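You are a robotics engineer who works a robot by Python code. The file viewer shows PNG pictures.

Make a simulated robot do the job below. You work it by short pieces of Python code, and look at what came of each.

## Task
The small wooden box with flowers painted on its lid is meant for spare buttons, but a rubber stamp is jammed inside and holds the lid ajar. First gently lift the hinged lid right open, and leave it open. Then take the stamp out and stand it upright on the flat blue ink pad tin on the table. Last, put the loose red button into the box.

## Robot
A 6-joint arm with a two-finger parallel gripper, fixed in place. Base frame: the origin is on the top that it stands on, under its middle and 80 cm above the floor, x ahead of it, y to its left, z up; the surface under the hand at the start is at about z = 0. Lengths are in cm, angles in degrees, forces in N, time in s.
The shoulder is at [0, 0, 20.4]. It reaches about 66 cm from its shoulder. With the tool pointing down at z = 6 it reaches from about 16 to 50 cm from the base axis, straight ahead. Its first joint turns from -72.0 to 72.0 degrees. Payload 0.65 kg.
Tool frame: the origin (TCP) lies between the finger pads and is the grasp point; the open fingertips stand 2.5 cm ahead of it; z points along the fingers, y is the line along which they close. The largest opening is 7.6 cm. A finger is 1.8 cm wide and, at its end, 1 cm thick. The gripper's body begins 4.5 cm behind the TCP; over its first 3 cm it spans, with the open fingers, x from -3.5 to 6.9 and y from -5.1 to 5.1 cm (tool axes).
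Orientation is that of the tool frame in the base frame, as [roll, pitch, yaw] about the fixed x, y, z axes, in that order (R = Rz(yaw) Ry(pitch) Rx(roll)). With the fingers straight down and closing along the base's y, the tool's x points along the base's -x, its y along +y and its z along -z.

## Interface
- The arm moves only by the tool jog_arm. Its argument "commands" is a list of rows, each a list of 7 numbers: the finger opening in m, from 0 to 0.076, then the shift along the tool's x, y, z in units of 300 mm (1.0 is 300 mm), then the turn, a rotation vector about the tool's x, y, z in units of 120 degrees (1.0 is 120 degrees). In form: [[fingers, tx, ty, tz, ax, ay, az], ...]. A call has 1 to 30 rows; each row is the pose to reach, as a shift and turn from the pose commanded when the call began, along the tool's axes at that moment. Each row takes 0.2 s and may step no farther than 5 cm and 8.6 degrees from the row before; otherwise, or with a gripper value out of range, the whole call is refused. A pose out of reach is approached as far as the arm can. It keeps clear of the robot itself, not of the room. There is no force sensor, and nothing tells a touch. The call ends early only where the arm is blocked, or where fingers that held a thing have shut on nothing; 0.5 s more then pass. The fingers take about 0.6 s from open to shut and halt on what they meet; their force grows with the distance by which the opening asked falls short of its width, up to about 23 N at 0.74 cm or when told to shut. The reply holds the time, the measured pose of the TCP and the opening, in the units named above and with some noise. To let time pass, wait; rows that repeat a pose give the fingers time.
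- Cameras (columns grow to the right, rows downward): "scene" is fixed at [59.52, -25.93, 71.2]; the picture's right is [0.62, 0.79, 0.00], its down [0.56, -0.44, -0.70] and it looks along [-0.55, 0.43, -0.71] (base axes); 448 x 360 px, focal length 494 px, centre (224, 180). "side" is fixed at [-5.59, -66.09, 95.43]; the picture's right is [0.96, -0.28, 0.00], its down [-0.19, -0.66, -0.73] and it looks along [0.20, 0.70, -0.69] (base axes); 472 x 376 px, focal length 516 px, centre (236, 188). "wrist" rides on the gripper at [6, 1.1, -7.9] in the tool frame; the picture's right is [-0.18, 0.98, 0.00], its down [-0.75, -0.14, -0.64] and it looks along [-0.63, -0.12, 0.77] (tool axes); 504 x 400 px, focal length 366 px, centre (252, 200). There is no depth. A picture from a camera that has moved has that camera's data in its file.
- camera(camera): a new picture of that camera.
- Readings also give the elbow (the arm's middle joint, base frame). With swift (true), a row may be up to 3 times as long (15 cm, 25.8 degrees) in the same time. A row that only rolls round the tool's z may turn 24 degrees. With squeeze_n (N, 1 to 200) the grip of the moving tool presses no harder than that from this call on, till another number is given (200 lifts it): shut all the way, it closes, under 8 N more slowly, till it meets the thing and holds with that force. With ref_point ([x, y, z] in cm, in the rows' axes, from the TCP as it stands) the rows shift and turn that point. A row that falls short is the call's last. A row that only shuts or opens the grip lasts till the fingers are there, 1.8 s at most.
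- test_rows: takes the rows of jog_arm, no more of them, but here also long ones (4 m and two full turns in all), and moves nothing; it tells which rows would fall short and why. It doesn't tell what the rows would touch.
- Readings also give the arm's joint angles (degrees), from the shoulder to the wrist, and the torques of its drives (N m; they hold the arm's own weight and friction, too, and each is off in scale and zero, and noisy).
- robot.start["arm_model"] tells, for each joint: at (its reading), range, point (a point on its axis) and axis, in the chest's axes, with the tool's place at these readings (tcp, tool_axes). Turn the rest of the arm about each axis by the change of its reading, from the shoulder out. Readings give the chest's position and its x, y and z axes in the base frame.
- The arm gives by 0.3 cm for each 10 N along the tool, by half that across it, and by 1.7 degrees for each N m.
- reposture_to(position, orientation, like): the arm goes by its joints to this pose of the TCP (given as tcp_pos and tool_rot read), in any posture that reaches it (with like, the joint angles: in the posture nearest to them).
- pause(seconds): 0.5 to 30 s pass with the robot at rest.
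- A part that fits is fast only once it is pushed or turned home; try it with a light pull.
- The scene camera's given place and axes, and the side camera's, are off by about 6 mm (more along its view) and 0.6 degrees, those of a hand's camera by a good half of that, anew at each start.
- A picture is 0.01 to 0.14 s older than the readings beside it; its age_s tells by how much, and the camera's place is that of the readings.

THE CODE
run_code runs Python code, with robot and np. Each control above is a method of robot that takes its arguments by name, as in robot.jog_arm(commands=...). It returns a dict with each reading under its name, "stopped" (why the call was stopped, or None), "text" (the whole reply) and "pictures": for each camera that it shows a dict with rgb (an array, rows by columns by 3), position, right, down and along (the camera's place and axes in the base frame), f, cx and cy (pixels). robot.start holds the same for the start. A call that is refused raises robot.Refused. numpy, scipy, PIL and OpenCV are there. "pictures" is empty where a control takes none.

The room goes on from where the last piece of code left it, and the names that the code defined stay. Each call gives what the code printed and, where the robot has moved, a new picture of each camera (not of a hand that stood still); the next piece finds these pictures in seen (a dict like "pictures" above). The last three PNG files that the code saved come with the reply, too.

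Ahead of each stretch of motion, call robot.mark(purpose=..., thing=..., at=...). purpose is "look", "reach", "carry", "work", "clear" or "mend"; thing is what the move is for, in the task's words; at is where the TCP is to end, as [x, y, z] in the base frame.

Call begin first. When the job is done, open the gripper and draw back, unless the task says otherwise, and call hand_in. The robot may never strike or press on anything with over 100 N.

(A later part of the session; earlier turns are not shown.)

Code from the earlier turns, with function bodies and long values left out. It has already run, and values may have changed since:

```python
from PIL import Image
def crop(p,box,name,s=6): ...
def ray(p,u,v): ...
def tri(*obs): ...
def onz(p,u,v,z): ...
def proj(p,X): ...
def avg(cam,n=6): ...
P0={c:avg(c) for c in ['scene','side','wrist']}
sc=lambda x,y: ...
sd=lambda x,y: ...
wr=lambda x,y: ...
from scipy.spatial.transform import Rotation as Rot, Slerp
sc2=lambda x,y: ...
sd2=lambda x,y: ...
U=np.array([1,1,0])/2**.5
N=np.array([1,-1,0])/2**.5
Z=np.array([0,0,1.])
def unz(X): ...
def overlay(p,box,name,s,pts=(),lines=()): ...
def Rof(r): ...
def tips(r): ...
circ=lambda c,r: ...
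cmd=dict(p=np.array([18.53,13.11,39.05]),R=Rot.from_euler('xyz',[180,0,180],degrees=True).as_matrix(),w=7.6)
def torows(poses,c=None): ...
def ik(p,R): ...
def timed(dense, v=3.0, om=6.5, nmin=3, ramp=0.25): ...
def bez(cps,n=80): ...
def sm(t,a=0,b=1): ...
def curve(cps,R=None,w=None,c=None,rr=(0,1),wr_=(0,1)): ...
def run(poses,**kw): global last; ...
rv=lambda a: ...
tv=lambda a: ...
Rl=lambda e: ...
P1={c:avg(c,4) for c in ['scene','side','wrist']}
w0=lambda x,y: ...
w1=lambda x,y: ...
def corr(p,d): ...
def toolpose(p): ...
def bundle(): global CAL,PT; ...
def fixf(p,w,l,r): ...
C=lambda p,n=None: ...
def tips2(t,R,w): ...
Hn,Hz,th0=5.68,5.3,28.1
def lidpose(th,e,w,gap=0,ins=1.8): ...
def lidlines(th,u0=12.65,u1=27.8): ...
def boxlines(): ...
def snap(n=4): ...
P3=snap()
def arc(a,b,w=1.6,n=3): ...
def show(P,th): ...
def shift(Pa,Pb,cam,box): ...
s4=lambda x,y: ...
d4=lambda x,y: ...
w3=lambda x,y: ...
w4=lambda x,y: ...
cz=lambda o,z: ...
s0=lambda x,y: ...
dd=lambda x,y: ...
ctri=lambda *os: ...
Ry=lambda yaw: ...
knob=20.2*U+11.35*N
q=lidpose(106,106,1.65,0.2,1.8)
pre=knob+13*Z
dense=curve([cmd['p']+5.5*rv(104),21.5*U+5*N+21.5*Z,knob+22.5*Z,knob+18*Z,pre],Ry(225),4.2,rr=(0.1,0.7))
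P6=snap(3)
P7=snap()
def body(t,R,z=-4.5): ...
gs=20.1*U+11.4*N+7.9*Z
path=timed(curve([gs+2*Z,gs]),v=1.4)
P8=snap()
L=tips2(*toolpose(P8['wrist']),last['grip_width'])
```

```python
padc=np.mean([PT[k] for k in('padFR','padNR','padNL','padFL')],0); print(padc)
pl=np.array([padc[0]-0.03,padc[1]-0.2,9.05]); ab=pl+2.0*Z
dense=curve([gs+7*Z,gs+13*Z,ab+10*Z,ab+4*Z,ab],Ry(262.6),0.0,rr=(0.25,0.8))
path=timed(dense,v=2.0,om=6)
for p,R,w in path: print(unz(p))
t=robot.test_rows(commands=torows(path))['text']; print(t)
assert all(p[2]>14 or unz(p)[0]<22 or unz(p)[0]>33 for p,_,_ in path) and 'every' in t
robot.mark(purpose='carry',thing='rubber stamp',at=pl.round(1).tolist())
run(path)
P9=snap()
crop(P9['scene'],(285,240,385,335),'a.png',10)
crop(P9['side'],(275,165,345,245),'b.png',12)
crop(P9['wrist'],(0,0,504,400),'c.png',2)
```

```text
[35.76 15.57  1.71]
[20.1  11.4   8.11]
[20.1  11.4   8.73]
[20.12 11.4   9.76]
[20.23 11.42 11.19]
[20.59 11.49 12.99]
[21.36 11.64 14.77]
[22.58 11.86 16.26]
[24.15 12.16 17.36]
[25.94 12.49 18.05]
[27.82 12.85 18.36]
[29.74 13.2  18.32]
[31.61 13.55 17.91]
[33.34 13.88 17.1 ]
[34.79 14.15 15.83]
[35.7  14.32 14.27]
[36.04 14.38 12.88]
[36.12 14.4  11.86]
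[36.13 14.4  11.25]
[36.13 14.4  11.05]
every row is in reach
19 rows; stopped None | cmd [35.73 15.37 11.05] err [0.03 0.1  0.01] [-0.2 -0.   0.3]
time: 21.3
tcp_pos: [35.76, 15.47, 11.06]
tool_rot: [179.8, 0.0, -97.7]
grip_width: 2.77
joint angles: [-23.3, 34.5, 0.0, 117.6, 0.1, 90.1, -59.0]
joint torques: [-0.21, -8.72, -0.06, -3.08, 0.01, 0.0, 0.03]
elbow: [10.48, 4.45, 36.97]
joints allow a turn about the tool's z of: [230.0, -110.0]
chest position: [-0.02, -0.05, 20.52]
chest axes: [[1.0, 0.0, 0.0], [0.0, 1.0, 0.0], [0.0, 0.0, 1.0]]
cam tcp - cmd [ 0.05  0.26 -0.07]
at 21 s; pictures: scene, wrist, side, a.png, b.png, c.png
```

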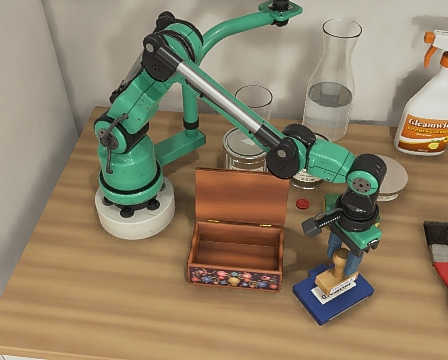

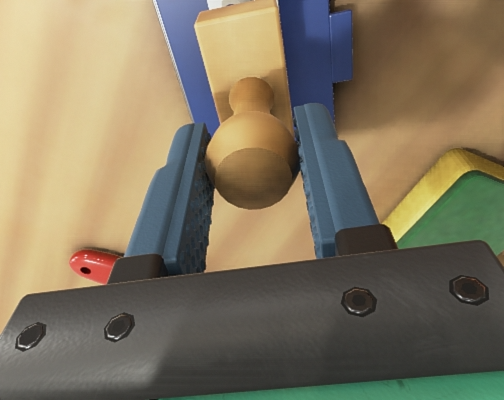

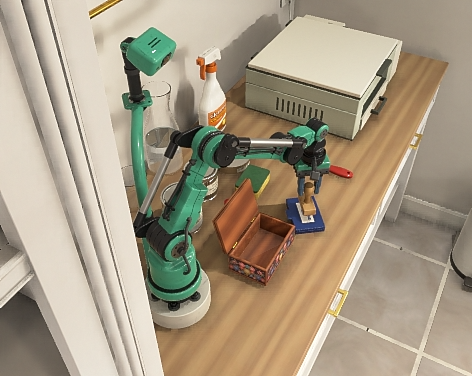

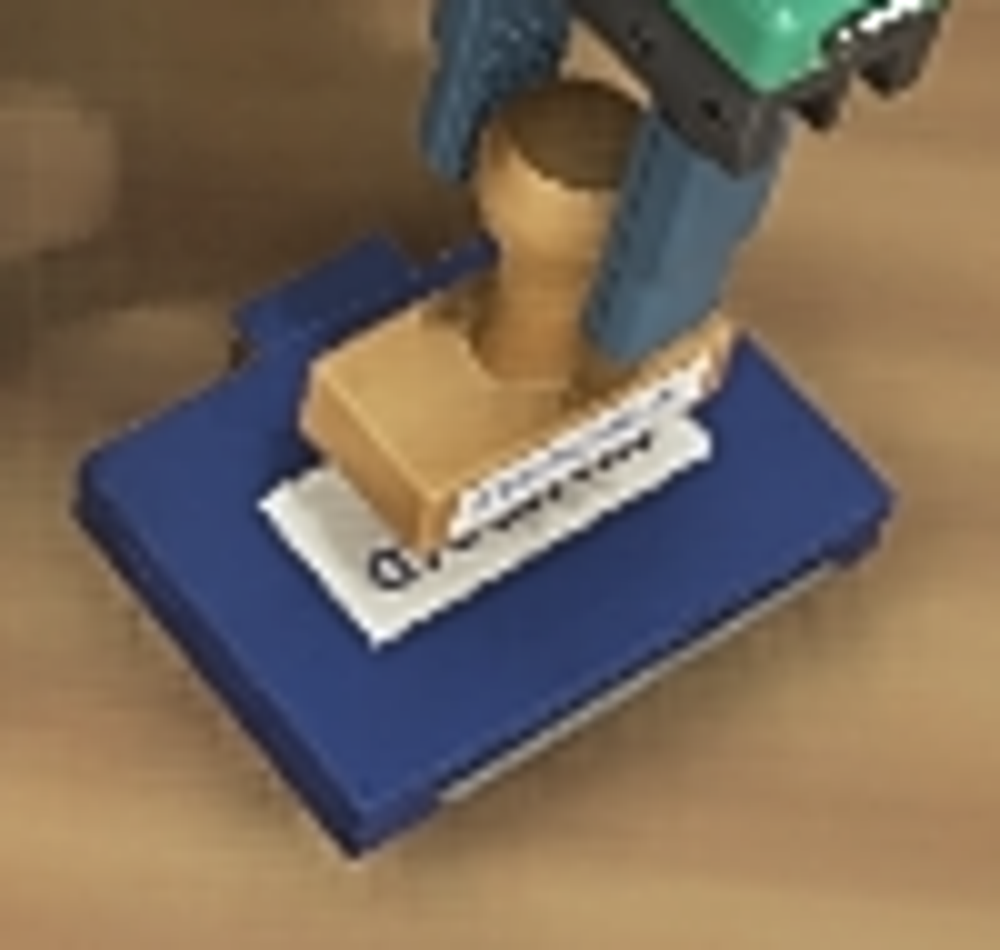

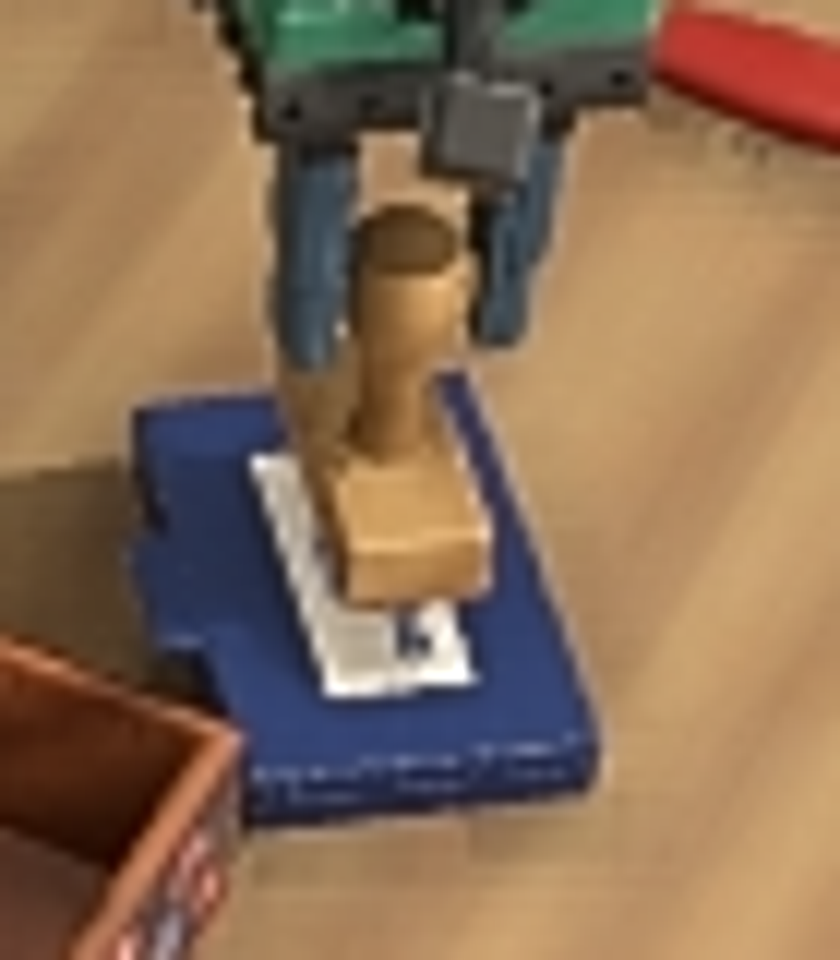

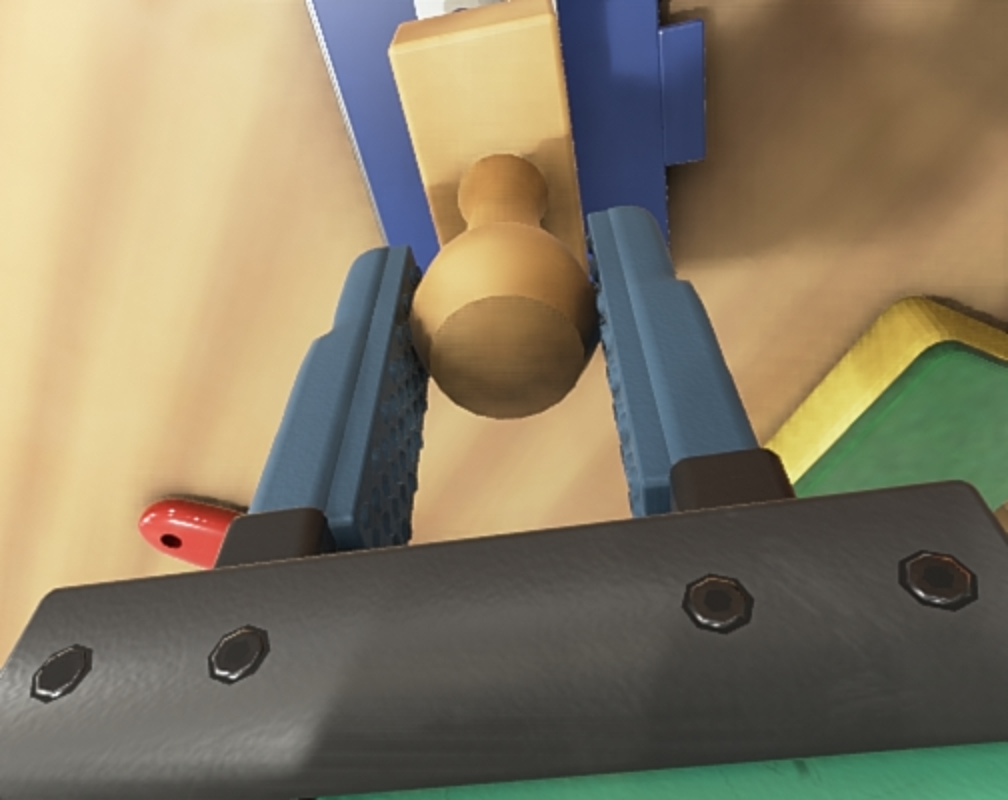

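```python
pl[2]=8.95
robot.mark(purpose='carry',thing='rubber stamp',at=pl.round(1).tolist())
run(timed(curve([pl]),v=0.7,nmin=4))
P10=snap()
crop(P10['scene'],(285,240,385,335),'a.png',10)
crop(P10['side'],(275,165,345,245),'b.png',12)
crop(P10['wrist'],(0,0,504,400),'c.png',2)
print(shift(P9,P10,'wrist',(215,70,285,195)))
```

```text
5 rows; stopped None | cmd [35.73 15.37  8.95] err [ 0.06 -0.06  0.21] [-0.2 -0.   0.3]
time: 22.5
tcp_pos: [35.79, 15.31, 9.16]
tool_rot: [179.8, 0.0, -97.7]
grip_width: 2.77
joint angles: [-23.3, 37.1, 0.0, 122.2, 0.1, 90.2, -59.0]
joint torques: [-1.18, -7.4, -0.19, -2.62, 0.23, -0.16, 0.06]
elbow: [11.16, 4.57, 36.13]
joints allow a turn about the tool's z of: [230.0, -110.0]
chest position: [-0.02, -0.05, 20.52]
chest axes: [[1.0, 0.0, 0.0], [0.0, 1.0, 0.0], [0.0, 0.0, 1.0]]
cam tcp - cmd [ 0.    0.28 -0.05]
(0.993, array([0.33, 0.14], dtype=float32))
at 23 s; pictures: scene, wrist, side, a.png, b.png, c.png
```

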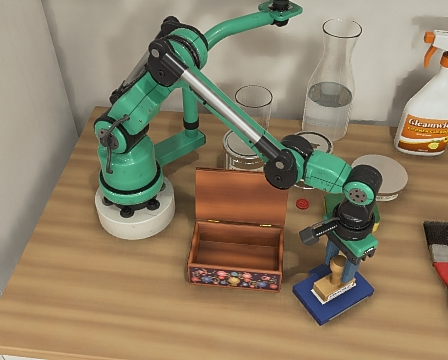

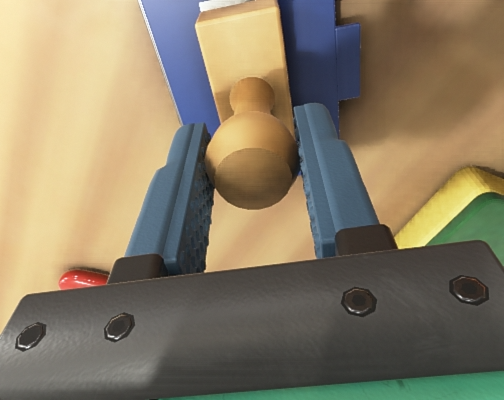

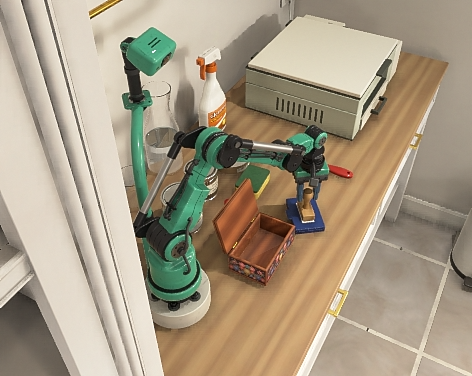

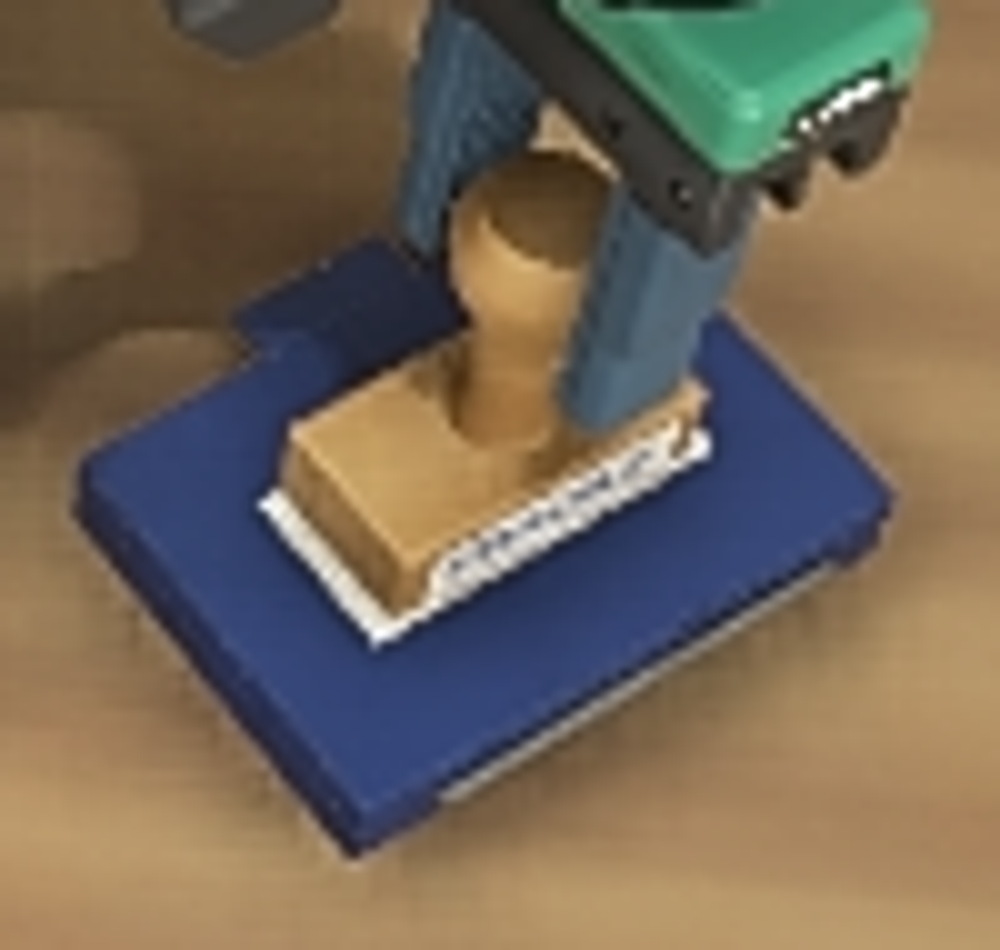

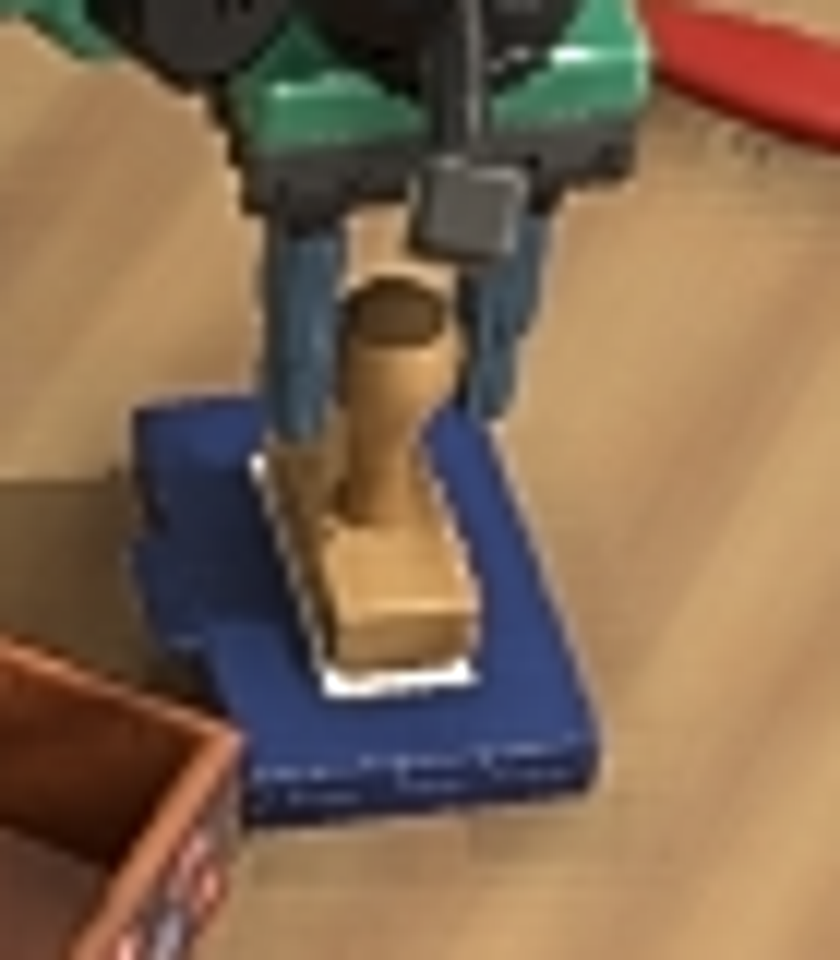

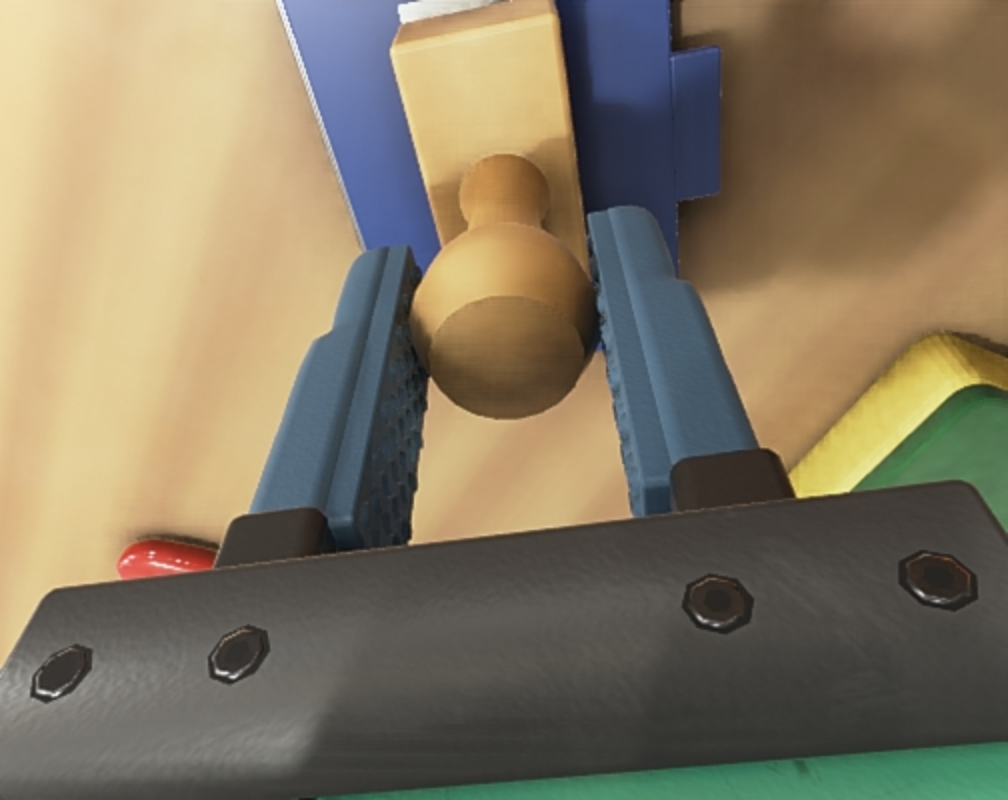

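```python
can=np.array([13.21,32.12,8.11])
L=[circ(can,4.35),circ([can[0],can[1],0],4.1),circ([18.7,25.72,0.42],1.25),circ([18.7,25.72,0],1.25),[u*U+n*N+3*Z for u,n in [(35.05,-5.6),(35.4,1.2),(44.8,.7),(44.5,-6.2),(35.05,-5.6)]]]
overlay(C(P0['scene']),(270,115,390,240),'a.png',8,lines=L)
overlay(C(P0['side']),(170,140,280,220),'b.png',9,lines=L)
ims=[]
for i,P in enumerate((P1,P3)):
    overlay(C(P['wrist']),(330,0,504,250),f'/tmp/t{i}.png',4,lines=L); ims.append(np.array(Image.open(f'/tmp/t{i}.png')))
Image.fromarray(np.hstack(ims)).save('c.png')
```

```text
at 23 s; pictures: t0.png, t1.png, c.png
```

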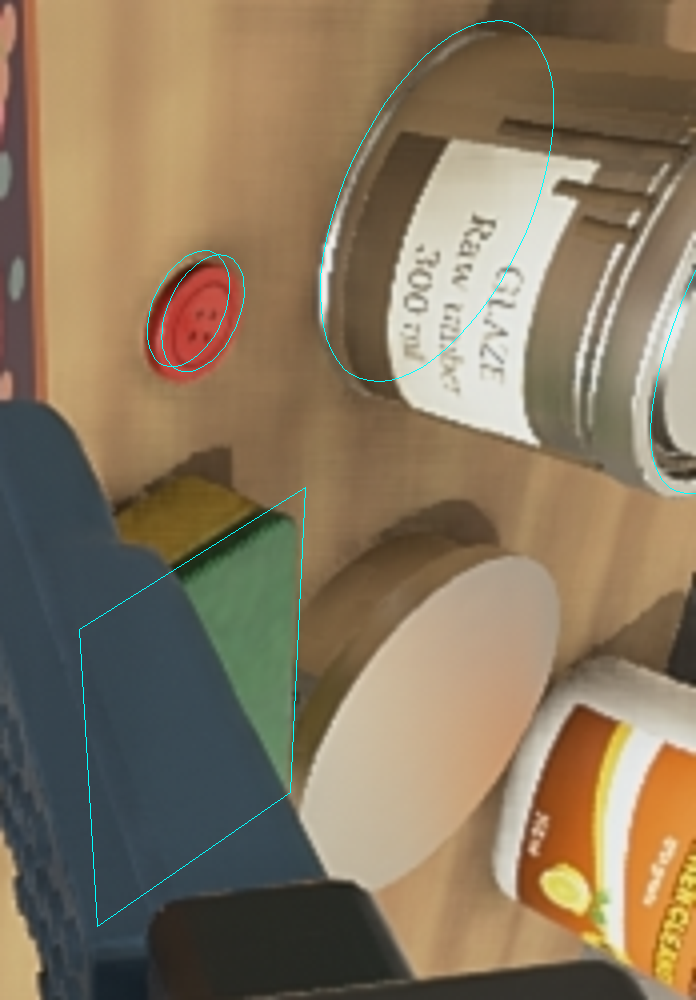

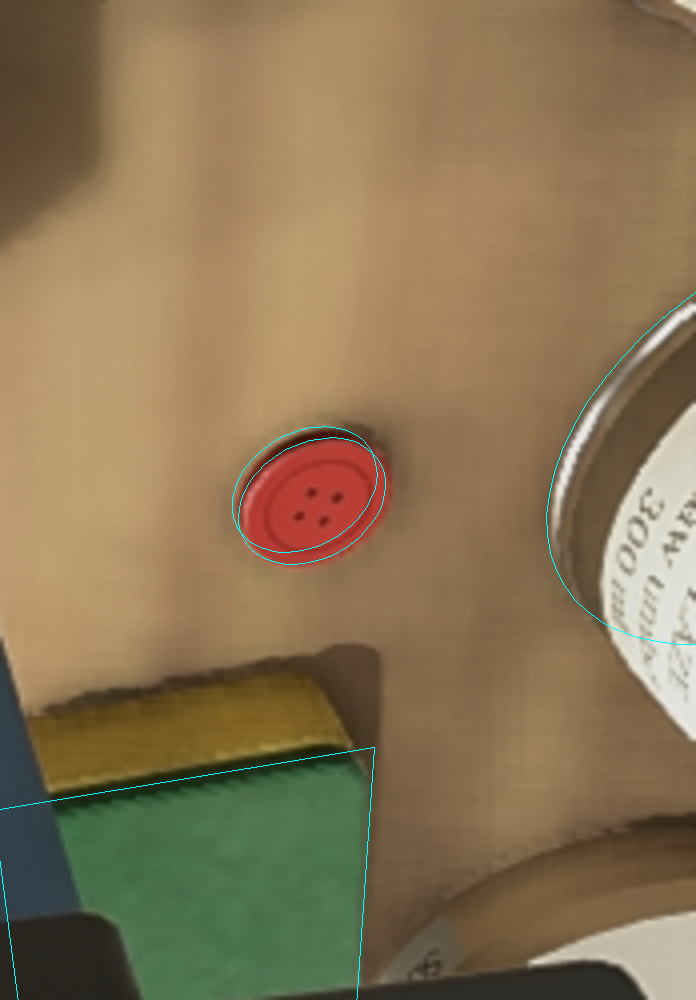

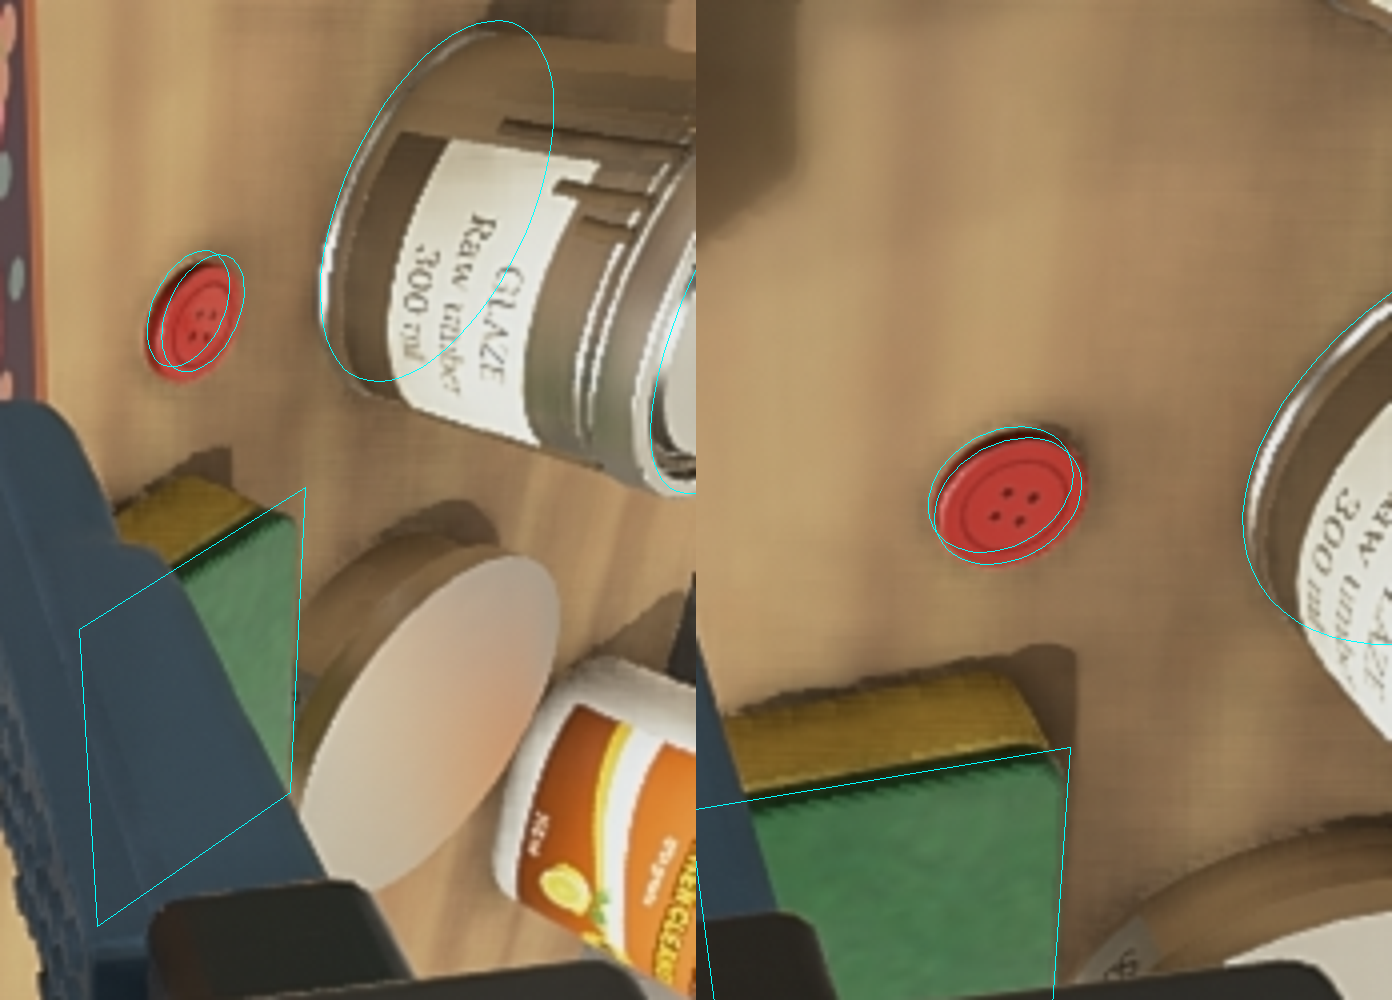

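```python
def grid(x,y,z,st=0.4):
    return np.stack(np.meshgrid(*[np.linspace(a,b,max(2,int((b-a)/st)+2)) for a,b in (x,y,z)]),-1).reshape(-1,3)
def hand(w):
    return dict(f=np.vstack([grid((-.9,.9),(w/2,w/2+1),(0.5,2.5)),grid((-.9,.9),(-w/2-1,-w/2),(0.5,2.5)),grid((-.95,.95),(w/2,w/2+1.35),(-4.5,0.5)),grid((-.95,.95),(-w/2-1.35,-w/2),(-4.5,0.5))]),
      b=np.vstack([grid((-1.8,1.8),(-5.1,5.1),(-8,-4.5)),grid((-3.5,0),(-2,2),(-8,-4.5)),grid((-2.8,2.8),(-2.8,2.8),(-19,-8),1)]),c=grid((2,7.8),(-0.3,2.5),(-10.5,-6.5)))
def dbox(X,lo,hi):
    return np.linalg.norm(np.maximum(0,np.maximum(np.array(lo)-X,X-np.array(hi))),axis=1).min()
def dcyl(X,c,r,h):
    return np.hypot(np.maximum(0,np.hypot(X[:,0]-c[0],X[:,1]-c[1])-r),np.maximum(0,X[:,2]-h)).min()
def clear(poses,wfix=None):
    out={}
    for p,R,w in poses:
        parts={k:p+v@R.T for k,v in hand(wfix or w).items()}
        W=p-16.6*R[:,2]; a=np.arctan2(W[1],W[0]); parts['arm']=W+grid((-12.7,2.7),(-4,4),(-2.7,2.7),1)@Rot.from_euler('z',a).as_matrix().T
        for k,X in parts.items():
            Q=np.c_[X@U,X@N,X[:,2]]; D=X-(Hn*N+Hz*Z); Ql=np.c_[X@U,D@rv(106),D@tv(106)]
            ds=dict(lid=dbox(Ql,(12.6,0.1,0.1),(27.85,9.65,1.4)),can=dcyl(X,(13.25,32.15),4.35,8.1),paint=dcyl(X,(6.53,22.13),4.8,9.8),sponge=dbox(Q,(35.1,-5.6,0),(45,1.2,3.1)),stamp=dcyl(X,(35.76,15.6),1.45,9.4),
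              walls=min(dbox(Q,(12.7,5.6,0),(27.8,6.4,5.2)),dbox(Q,(12.7,14.4,0),(27.8,15.1,5.2)),dbox(Q,(12.7,5.6,0),(13.4,15.1,5.2)),dbox(Q,(27,5.6,0),(27.8,15.1,5.2))))
            for o,d in ds.items(): out[k,o]=min(out.get((k,o),99),d)
    return {k:round(float(v),2) for k,v in out.items() if v<3}
Rb=Ry(320)@Rot.from_euler('y',-6,degrees=True).as_matrix(); print('tool z',unz(Rb[:,2]))
btn=np.array([18.68,25.55,0])
gb=btn+0.15*Z-2.5*Rb[:,2]; pb=gb-4.5*Rb[:,2]
c0=dict(cmd); c0['w']=4.4
dense=curve([pl+6*Z,pl+11*Z,pb+np.array([3,-2,14]),pb-6*Rb[:,2],pb],Rb,4.4,c=c0,rr=(0.2,0.8))
path=timed(dense,v=2.6,om=7)
path=[(p,R,4.4 if i<8 else 3.6) for i,(p,R,w) in enumerate(path)]
print(len(path),max(p[2] for p,_,_ in path),clear(path),clear(path[4:]),clear([(gb,Rb,3.7)]),ik(gb,Rb))
db=20.2*U+11*N+3.3*Z
print(clear([(db,Ry(315),4.0)]),ik(db,Ry(315)))
print(robot.test_rows(commands=torows(path+[(gb,Rb,3.6),(db+15*Z,Ry(315),3),(db,Ry(315),3)]))['text'])
```

```text
tool z [-0.01 -0.1  -0.99]
18 17.679058207062816 {('f', 'lid'): 1.75, ('f', 'sponge'): 1.7, ('f', 'stamp'): 0.67, ('b', 'lid'): 2.28, ('c', 'lid'): 1.48} {('f', 'lid'): 1.75, ('f', 'sponge'): 1.7, ('b', 'lid'): 2.28, ('c', 'lid'): 1.48} {('f', 'sponge'): 0.53, ('b', 'lid'): 2.29, ('b', 'can'): 1.3, ('c', 'lid'): 1.53, ('arm', 'lid'): 2.0} [-50.21  36.04   0.   150.62   6.    89.98 -89.79]
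{('f', 'walls'): 2.45, ('b', 'lid'): 2.54, ('b', 'walls'): 2.82, ('arm', 'lid'): 2.65} [ -16.43   21.18    0.    163.22   -0.     90.   -118.57]
every row is in reach
at 23 s; pictures: scene, wrist, side
```

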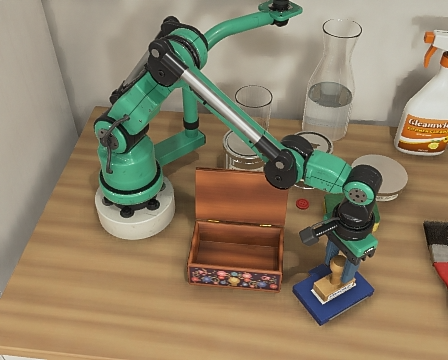

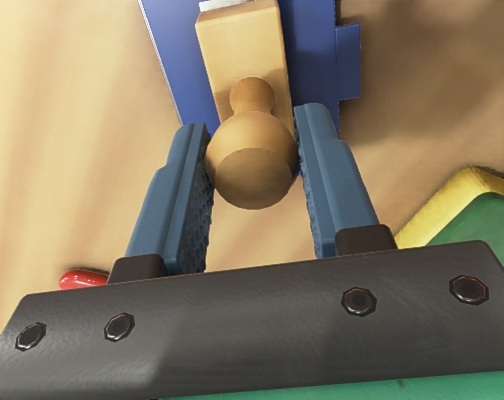

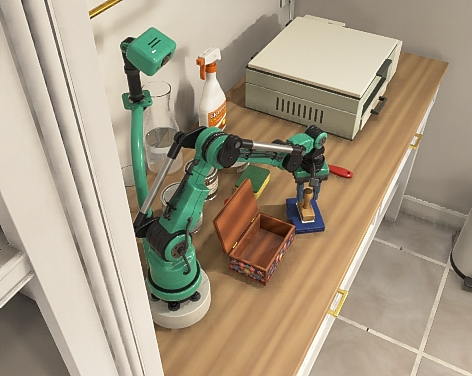

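```python
dense=curve([pl+6*Z,pl+11*Z,pb+np.array([5.5,1,13]),pb-6*Rb[:,2],pb],Rb,4.4,c=c0,rr=(0.2,0.75))
path=timed(dense,v=2.6,om=7)
path=[(p,R,4.4 if i<8 else 3.6) for i,(p,R,w) in enumerate(path)]
cl=clear(path[4:]); print(cl); assert min(cl.values())>1.2
robot.mark(purpose='clear',thing='rubber stamp',at=pl.round(1).tolist())
run([(pl,cmd['R'],4.4)])
assert last['grip_width']>4
robot.mark(purpose='reach',thing='loose red button',at=gb.round(1).tolist())
run(path)
P11=snap()
L=[circ([18.7,25.72,0.42],1.25)]+tips2(*toolpose(P11['wrist']),last['grip_width'])+tips2(toolpose(P11['wrist'])[0]+gb-pb,Rb,last['grip_width'])
crop(P11['scene'],(230,100,400,335),'a.png',5)
crop(P11['side'],(180,120,345,260),'b.png',7)
overlay(C(P11['wrist']),(0,0,504,400),'c.png',2,lines=L)
```

```text
{('f', 'lid'): 2.65, ('f', 'sponge'): 1.7, ('b', 'lid'): 2.28, ('c', 'lid'): 1.48}
1 rows; stopped None | cmd [35.73 15.37  8.95] err [ 0.09  0.02 -0.04] [-0.2  0.  -0.2]
time: 23.3
tcp_pos: [35.82, 15.39, 8.91]
tool_rot: [179.8, 0.0, -97.2]
grip_width: 4.37
joint angles: [-23.4, 37.4, 0.0, 122.6, 0.1, 90.2, -59.5]
joint torques: [-0.05, -9.32, -0.05, -3.09, 0.01, -0.01, 0.01]
elbow: [11.08, 4.77, 36.3]
joints allow a turn about the tool's z of: [230.0, -110.0]
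chest position: [-0.02, -0.05, 20.52]
chest axes: [[1.0, 0.0, 0.0], [0.0, 1.0, 0.0], [0.0, 0.0, 1.0]]
18 rows; stopped None | cmd [19.24 25.08  7.11] err [-0.03  0.16  0.13] [0.02 0.2  0.2 ]
time: 27.2
tcp_pos: [19.21, 25.24, 7.24]
tool_rot: [180.0, 5.8, -40.2]
grip_width: 3.55
joint angles: [-49.6, 24.3, 0.0, 138.1, 5.8, 90.0, -90.2]
joint torques: [-0.19, -6.84, -0.08, -2.79, 0.09, 0.0, 0.03]
elbow: [5.32, 6.36, 38.31]
joints allow a turn about the tool's z of: [260.0, -80.0]
chest position: [-0.02, -0.05, 20.52]
chest axes: [[1.0, 0.0, 0.0], [0.0, 1.0, 0.0], [0.0, 0.0, 1.0]]
cam tcp - cmd [-0.24  0.01  0.06]
at 27 s; pictures: scene, wrist, side, a.png, b.png, c.png
```

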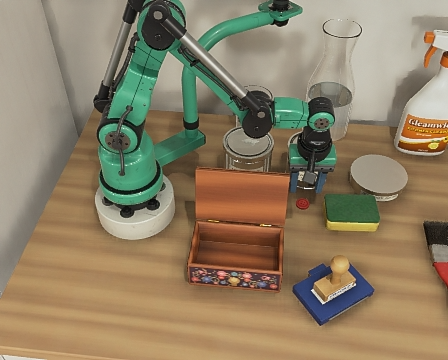

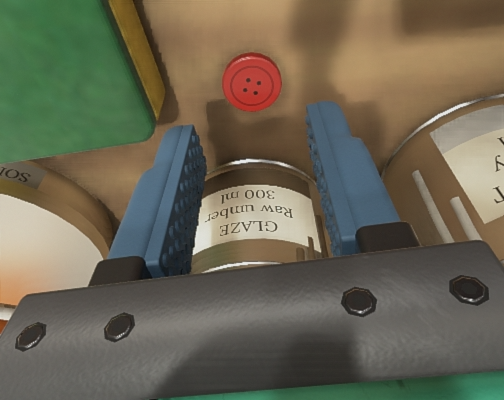

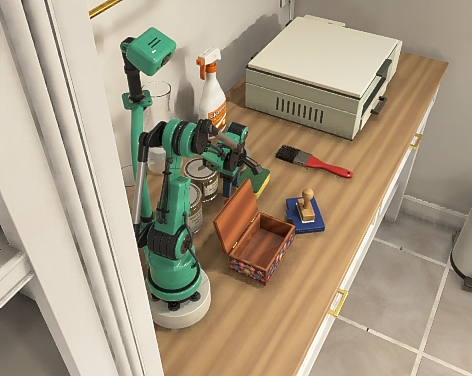

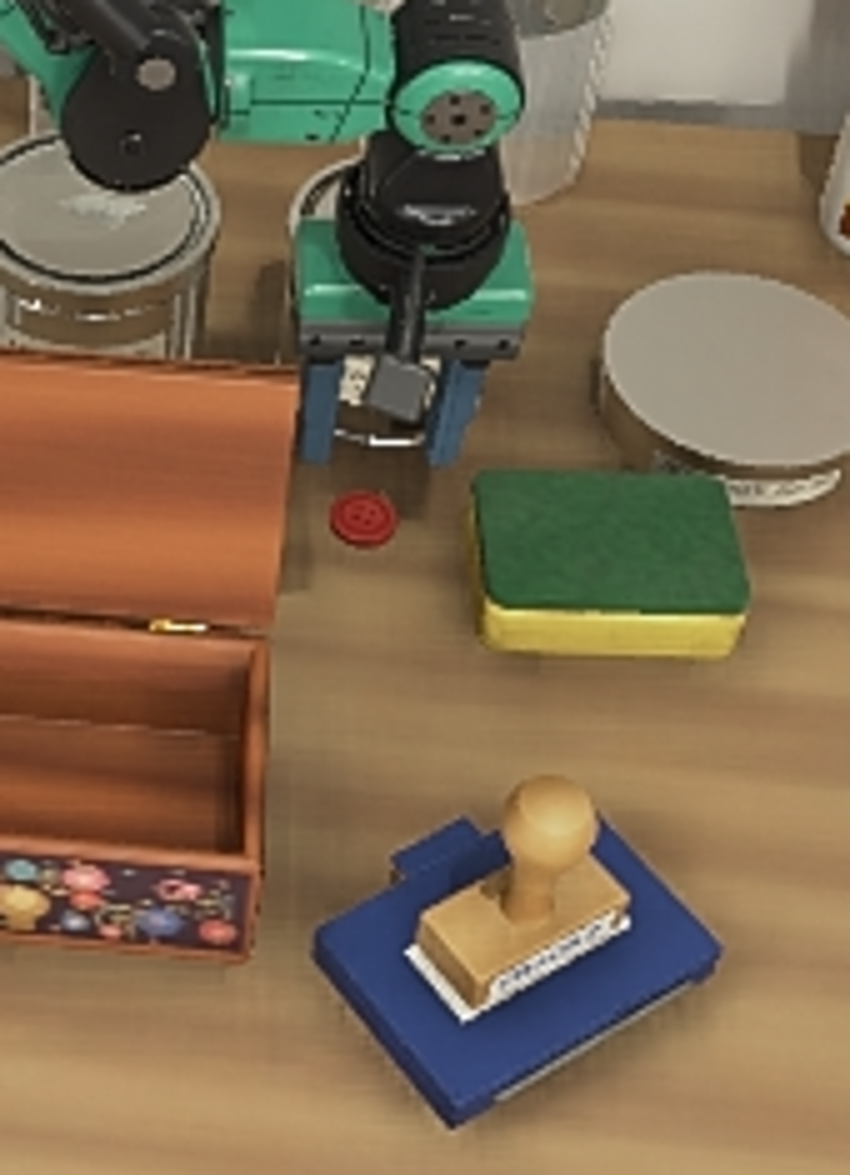

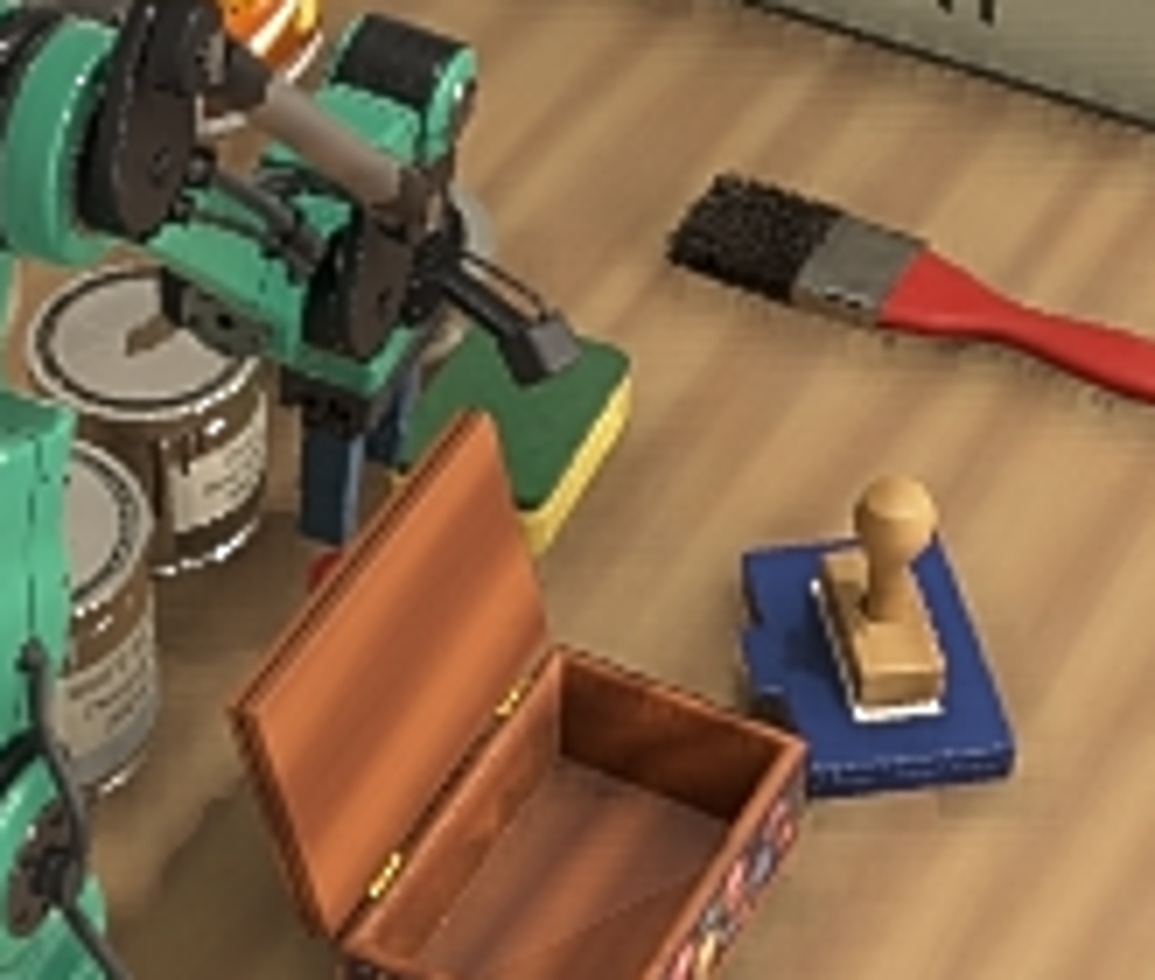

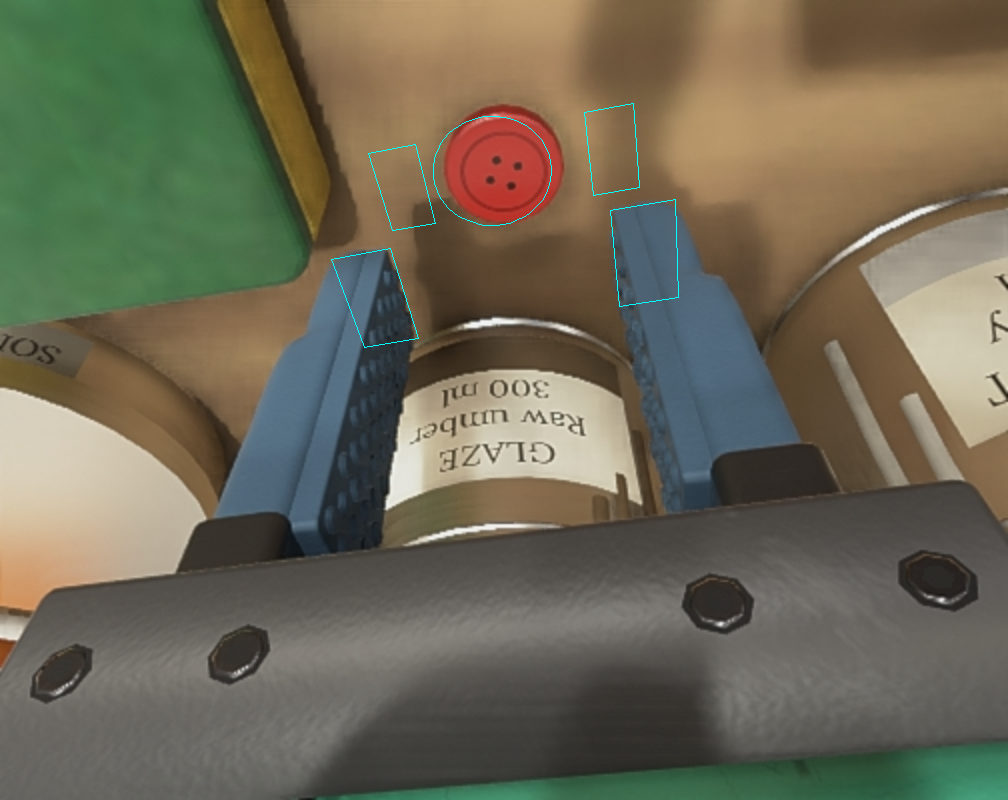

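```python
gb2=gb-0.07*Rb[:,1]-0.03*Z
robot.mark(purpose='reach',thing='loose red button',at=gb2.round(1).tolist())
run(timed(curve([gb2]),v=1.1))
P12=snap()
L=tips2(*toolpose(P12['wrist']),last['grip_width'])
crop(P12['scene'],(270,160,350,230),'a.png',12)
crop(P12['wrist'],(130,70,390,270),'c.png',4)
```

```text
6 rows; stopped None | cmd [18.93 25.44  2.61] err [-0.08  0.22  0.12] [0.02 0.2  0.2 ]
time: 28.9
tcp_pos: [18.85, 25.66, 2.73]
tool_rot: [180.0, 5.8, -40.2]
grip_width: 3.55
joint angles: [-50.4, 35.8, 0.0, 150.1, 5.8, 90.0, -89.4]
joint torques: [-0.18, -6.87, -0.2, -2.01, 0.07, -0.01, 0.03]
elbow: [7.24, 8.88, 36.55]
joints allow a turn about the tool's z of: [260.0, -80.0]
chest position: [-0.02, -0.05, 20.52]
chest axes: [[1.0, 0.0, 0.0], [0.0, 1.0, 0.0], [0.0, 0.0, 1.0]]
cam tcp - cmd [-0.24 -0.01 -0.02]
at 29 s; pictures: scene, wrist, side, a.png, c.png
```

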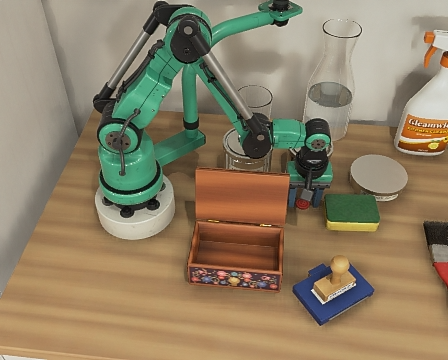

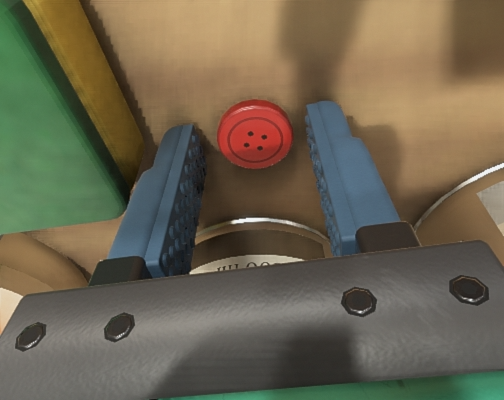

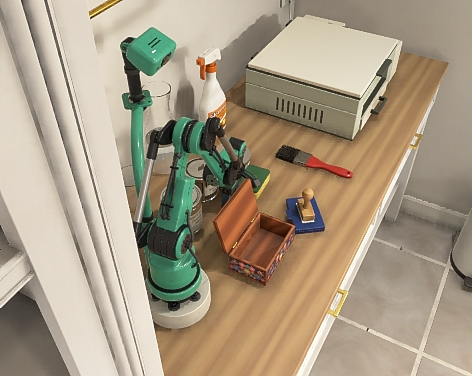

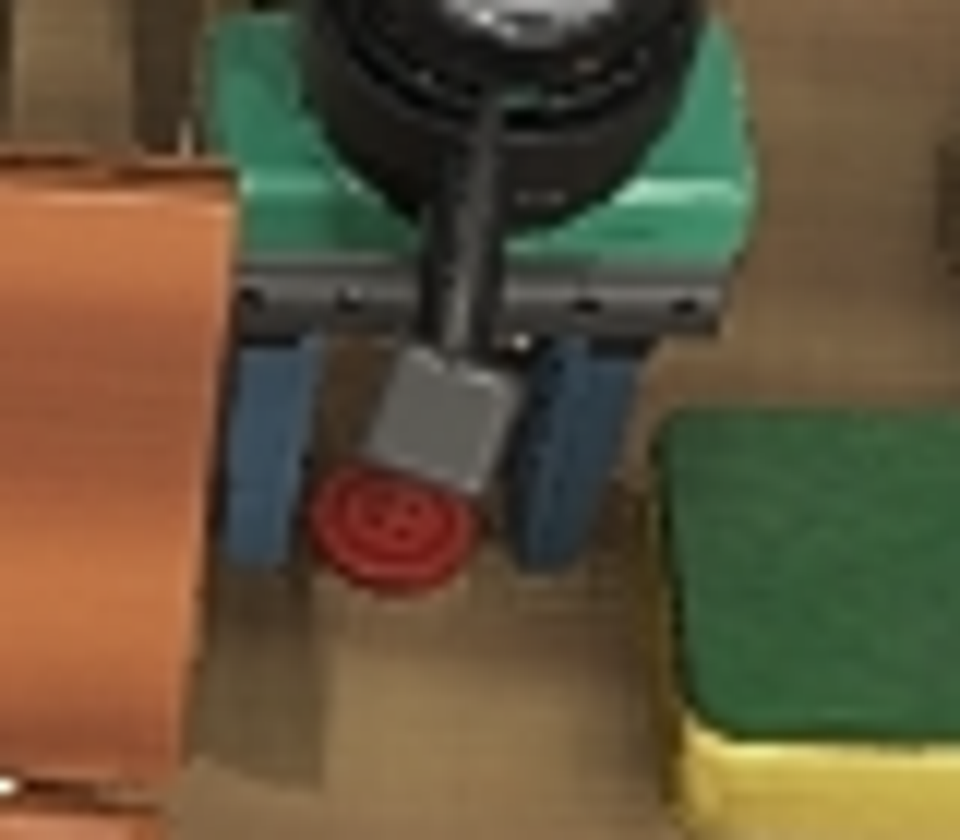

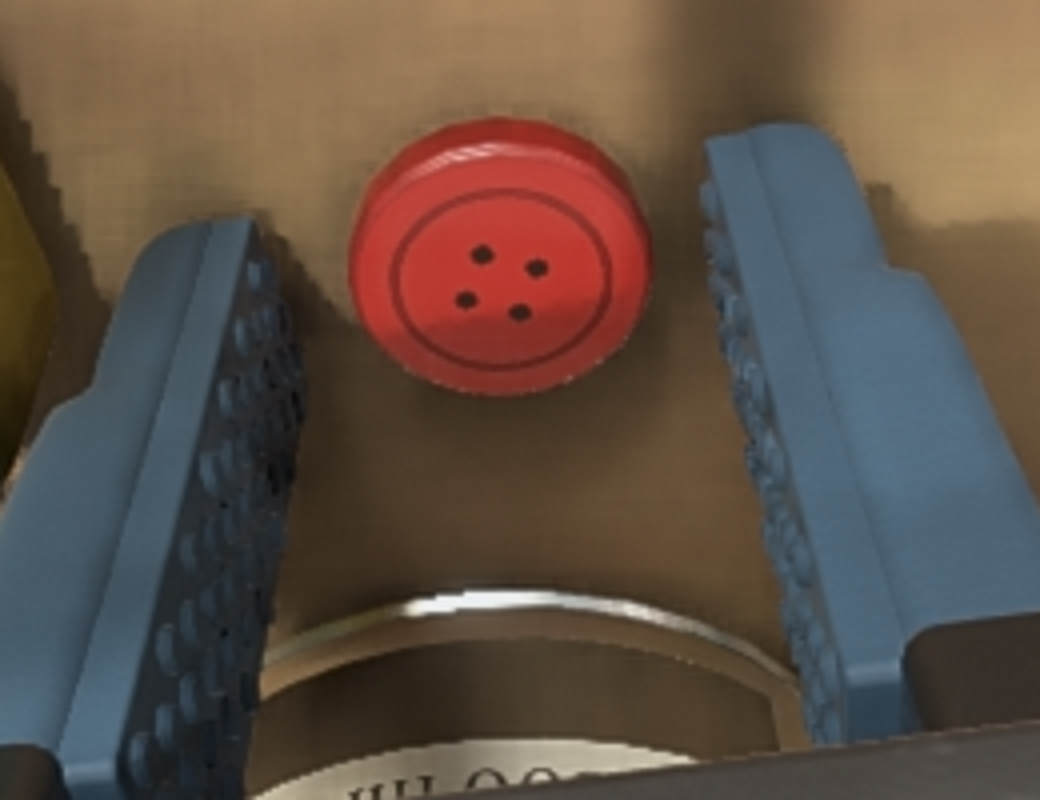

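```python
run([(gb2,Rb,0.0)],squeeze_n=10)
P13=snap()
crop(P13['wrist'],(130,70,390,270),'c.png',4)
db=20.2*U+10.8*N+3.3*Z; ab=db+2.5*Z
dense=curve([gb2-10*Rb[:,2],gb2+20*Z,gb2+24*Z+2*N,ab+22*Z+2*U,ab+13*Z,ab+6*Z,ab],Ry(315)@Rot.from_euler('y',-6,degrees=True).as_matrix(),0.0,rr=(0.35,0.7))
path=timed(dense,v=2.6,om=7,ramp=0.2)
for p,R,w in path: print(unz(p),clear([(p,R,2.5)]))
print(len(path))
```

```text
1 rows; stopped None | cmd [18.93 25.44  2.61] err [-0.08  0.22  0.11] [0.02 0.2  0.2 ]
time: 30.0
tcp_pos: [18.85, 25.66, 2.72]
tool_rot: [180.0, 5.8, -40.2]
grip_width: 2.51
joint angles: [-50.4, 35.9, 0.0, 150.1, 5.8, 90.0, -89.4]
joint torques: [-0.04, -7.36, -0.16, -2.05, 0.08, -0.01, 0.02]
elbow: [7.24, 8.88, 36.55]
joints allow a turn about the tool's z of: [260.0, -80.0]
chest position: [-0.02, -0.05, 20.52]
chest axes: [[1.0, 0.0, 0.0], [0.0, 1.0, 0.0], [0.0, 0.0, 1.0]]
cam tcp - cmd [-0.24 -0.01 -0.03]
[31.37 -4.58  2.89] {('f', 'sponge'): 1.05, ('b', 'lid'): 2.29, ('b', 'can'): 1.33, ('c', 'lid'): 1.59, ('arm', 'lid'): 2.25}
[31.38 -4.5   3.73] {('f', 'sponge'): 1.06, ('b', 'lid'): 2.3, ('b', 'can'): 1.49, ('c', 'lid'): 1.57}
[31.39 -4.39  5.14] {('f', 'sponge'): 1.41, ('b', 'lid'): 2.33, ('b', 'can'): 2.42, ('c', 'lid'): 1.56}
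[31.39 -4.26  7.1 ] {('f', 'sponge'): 2.0, ('b', 'lid'): 2.41, ('c', 'lid'): 1.55}
[31.37 -4.12  9.57] {('c', 'lid'): 1.84}
[31.31 -3.92 12.14] {}
[31.15 -3.59 14.69] {}
[30.83 -3.02 17.18] {}
[30.26 -2.08 19.51] {}
[29.36 -0.67 21.44] {}
[28.11  1.19 22.69] {}
[26.65  3.26 23.09] {}
[25.15  5.3  22.66] {}
[23.73  7.1  21.5 ] {}
[22.51  8.55 19.77] {}
[21.56  9.59 17.62] {}
[20.9  10.26 15.23] {}
[20.48 10.62 12.71] {}
[20.28 10.76 10.25] {}
[20.21 10.8   8.3 ] {}
[20.2  10.8   6.91] {('f', 'walls'): 2.86}
[20.2  10.8   6.07] {('f', 'walls'): 2.72}
[20.2 10.8  5.8] {('f', 'walls'): 2.7}
23
at 30 s; pictures: scene, wrist, side, c.png
```

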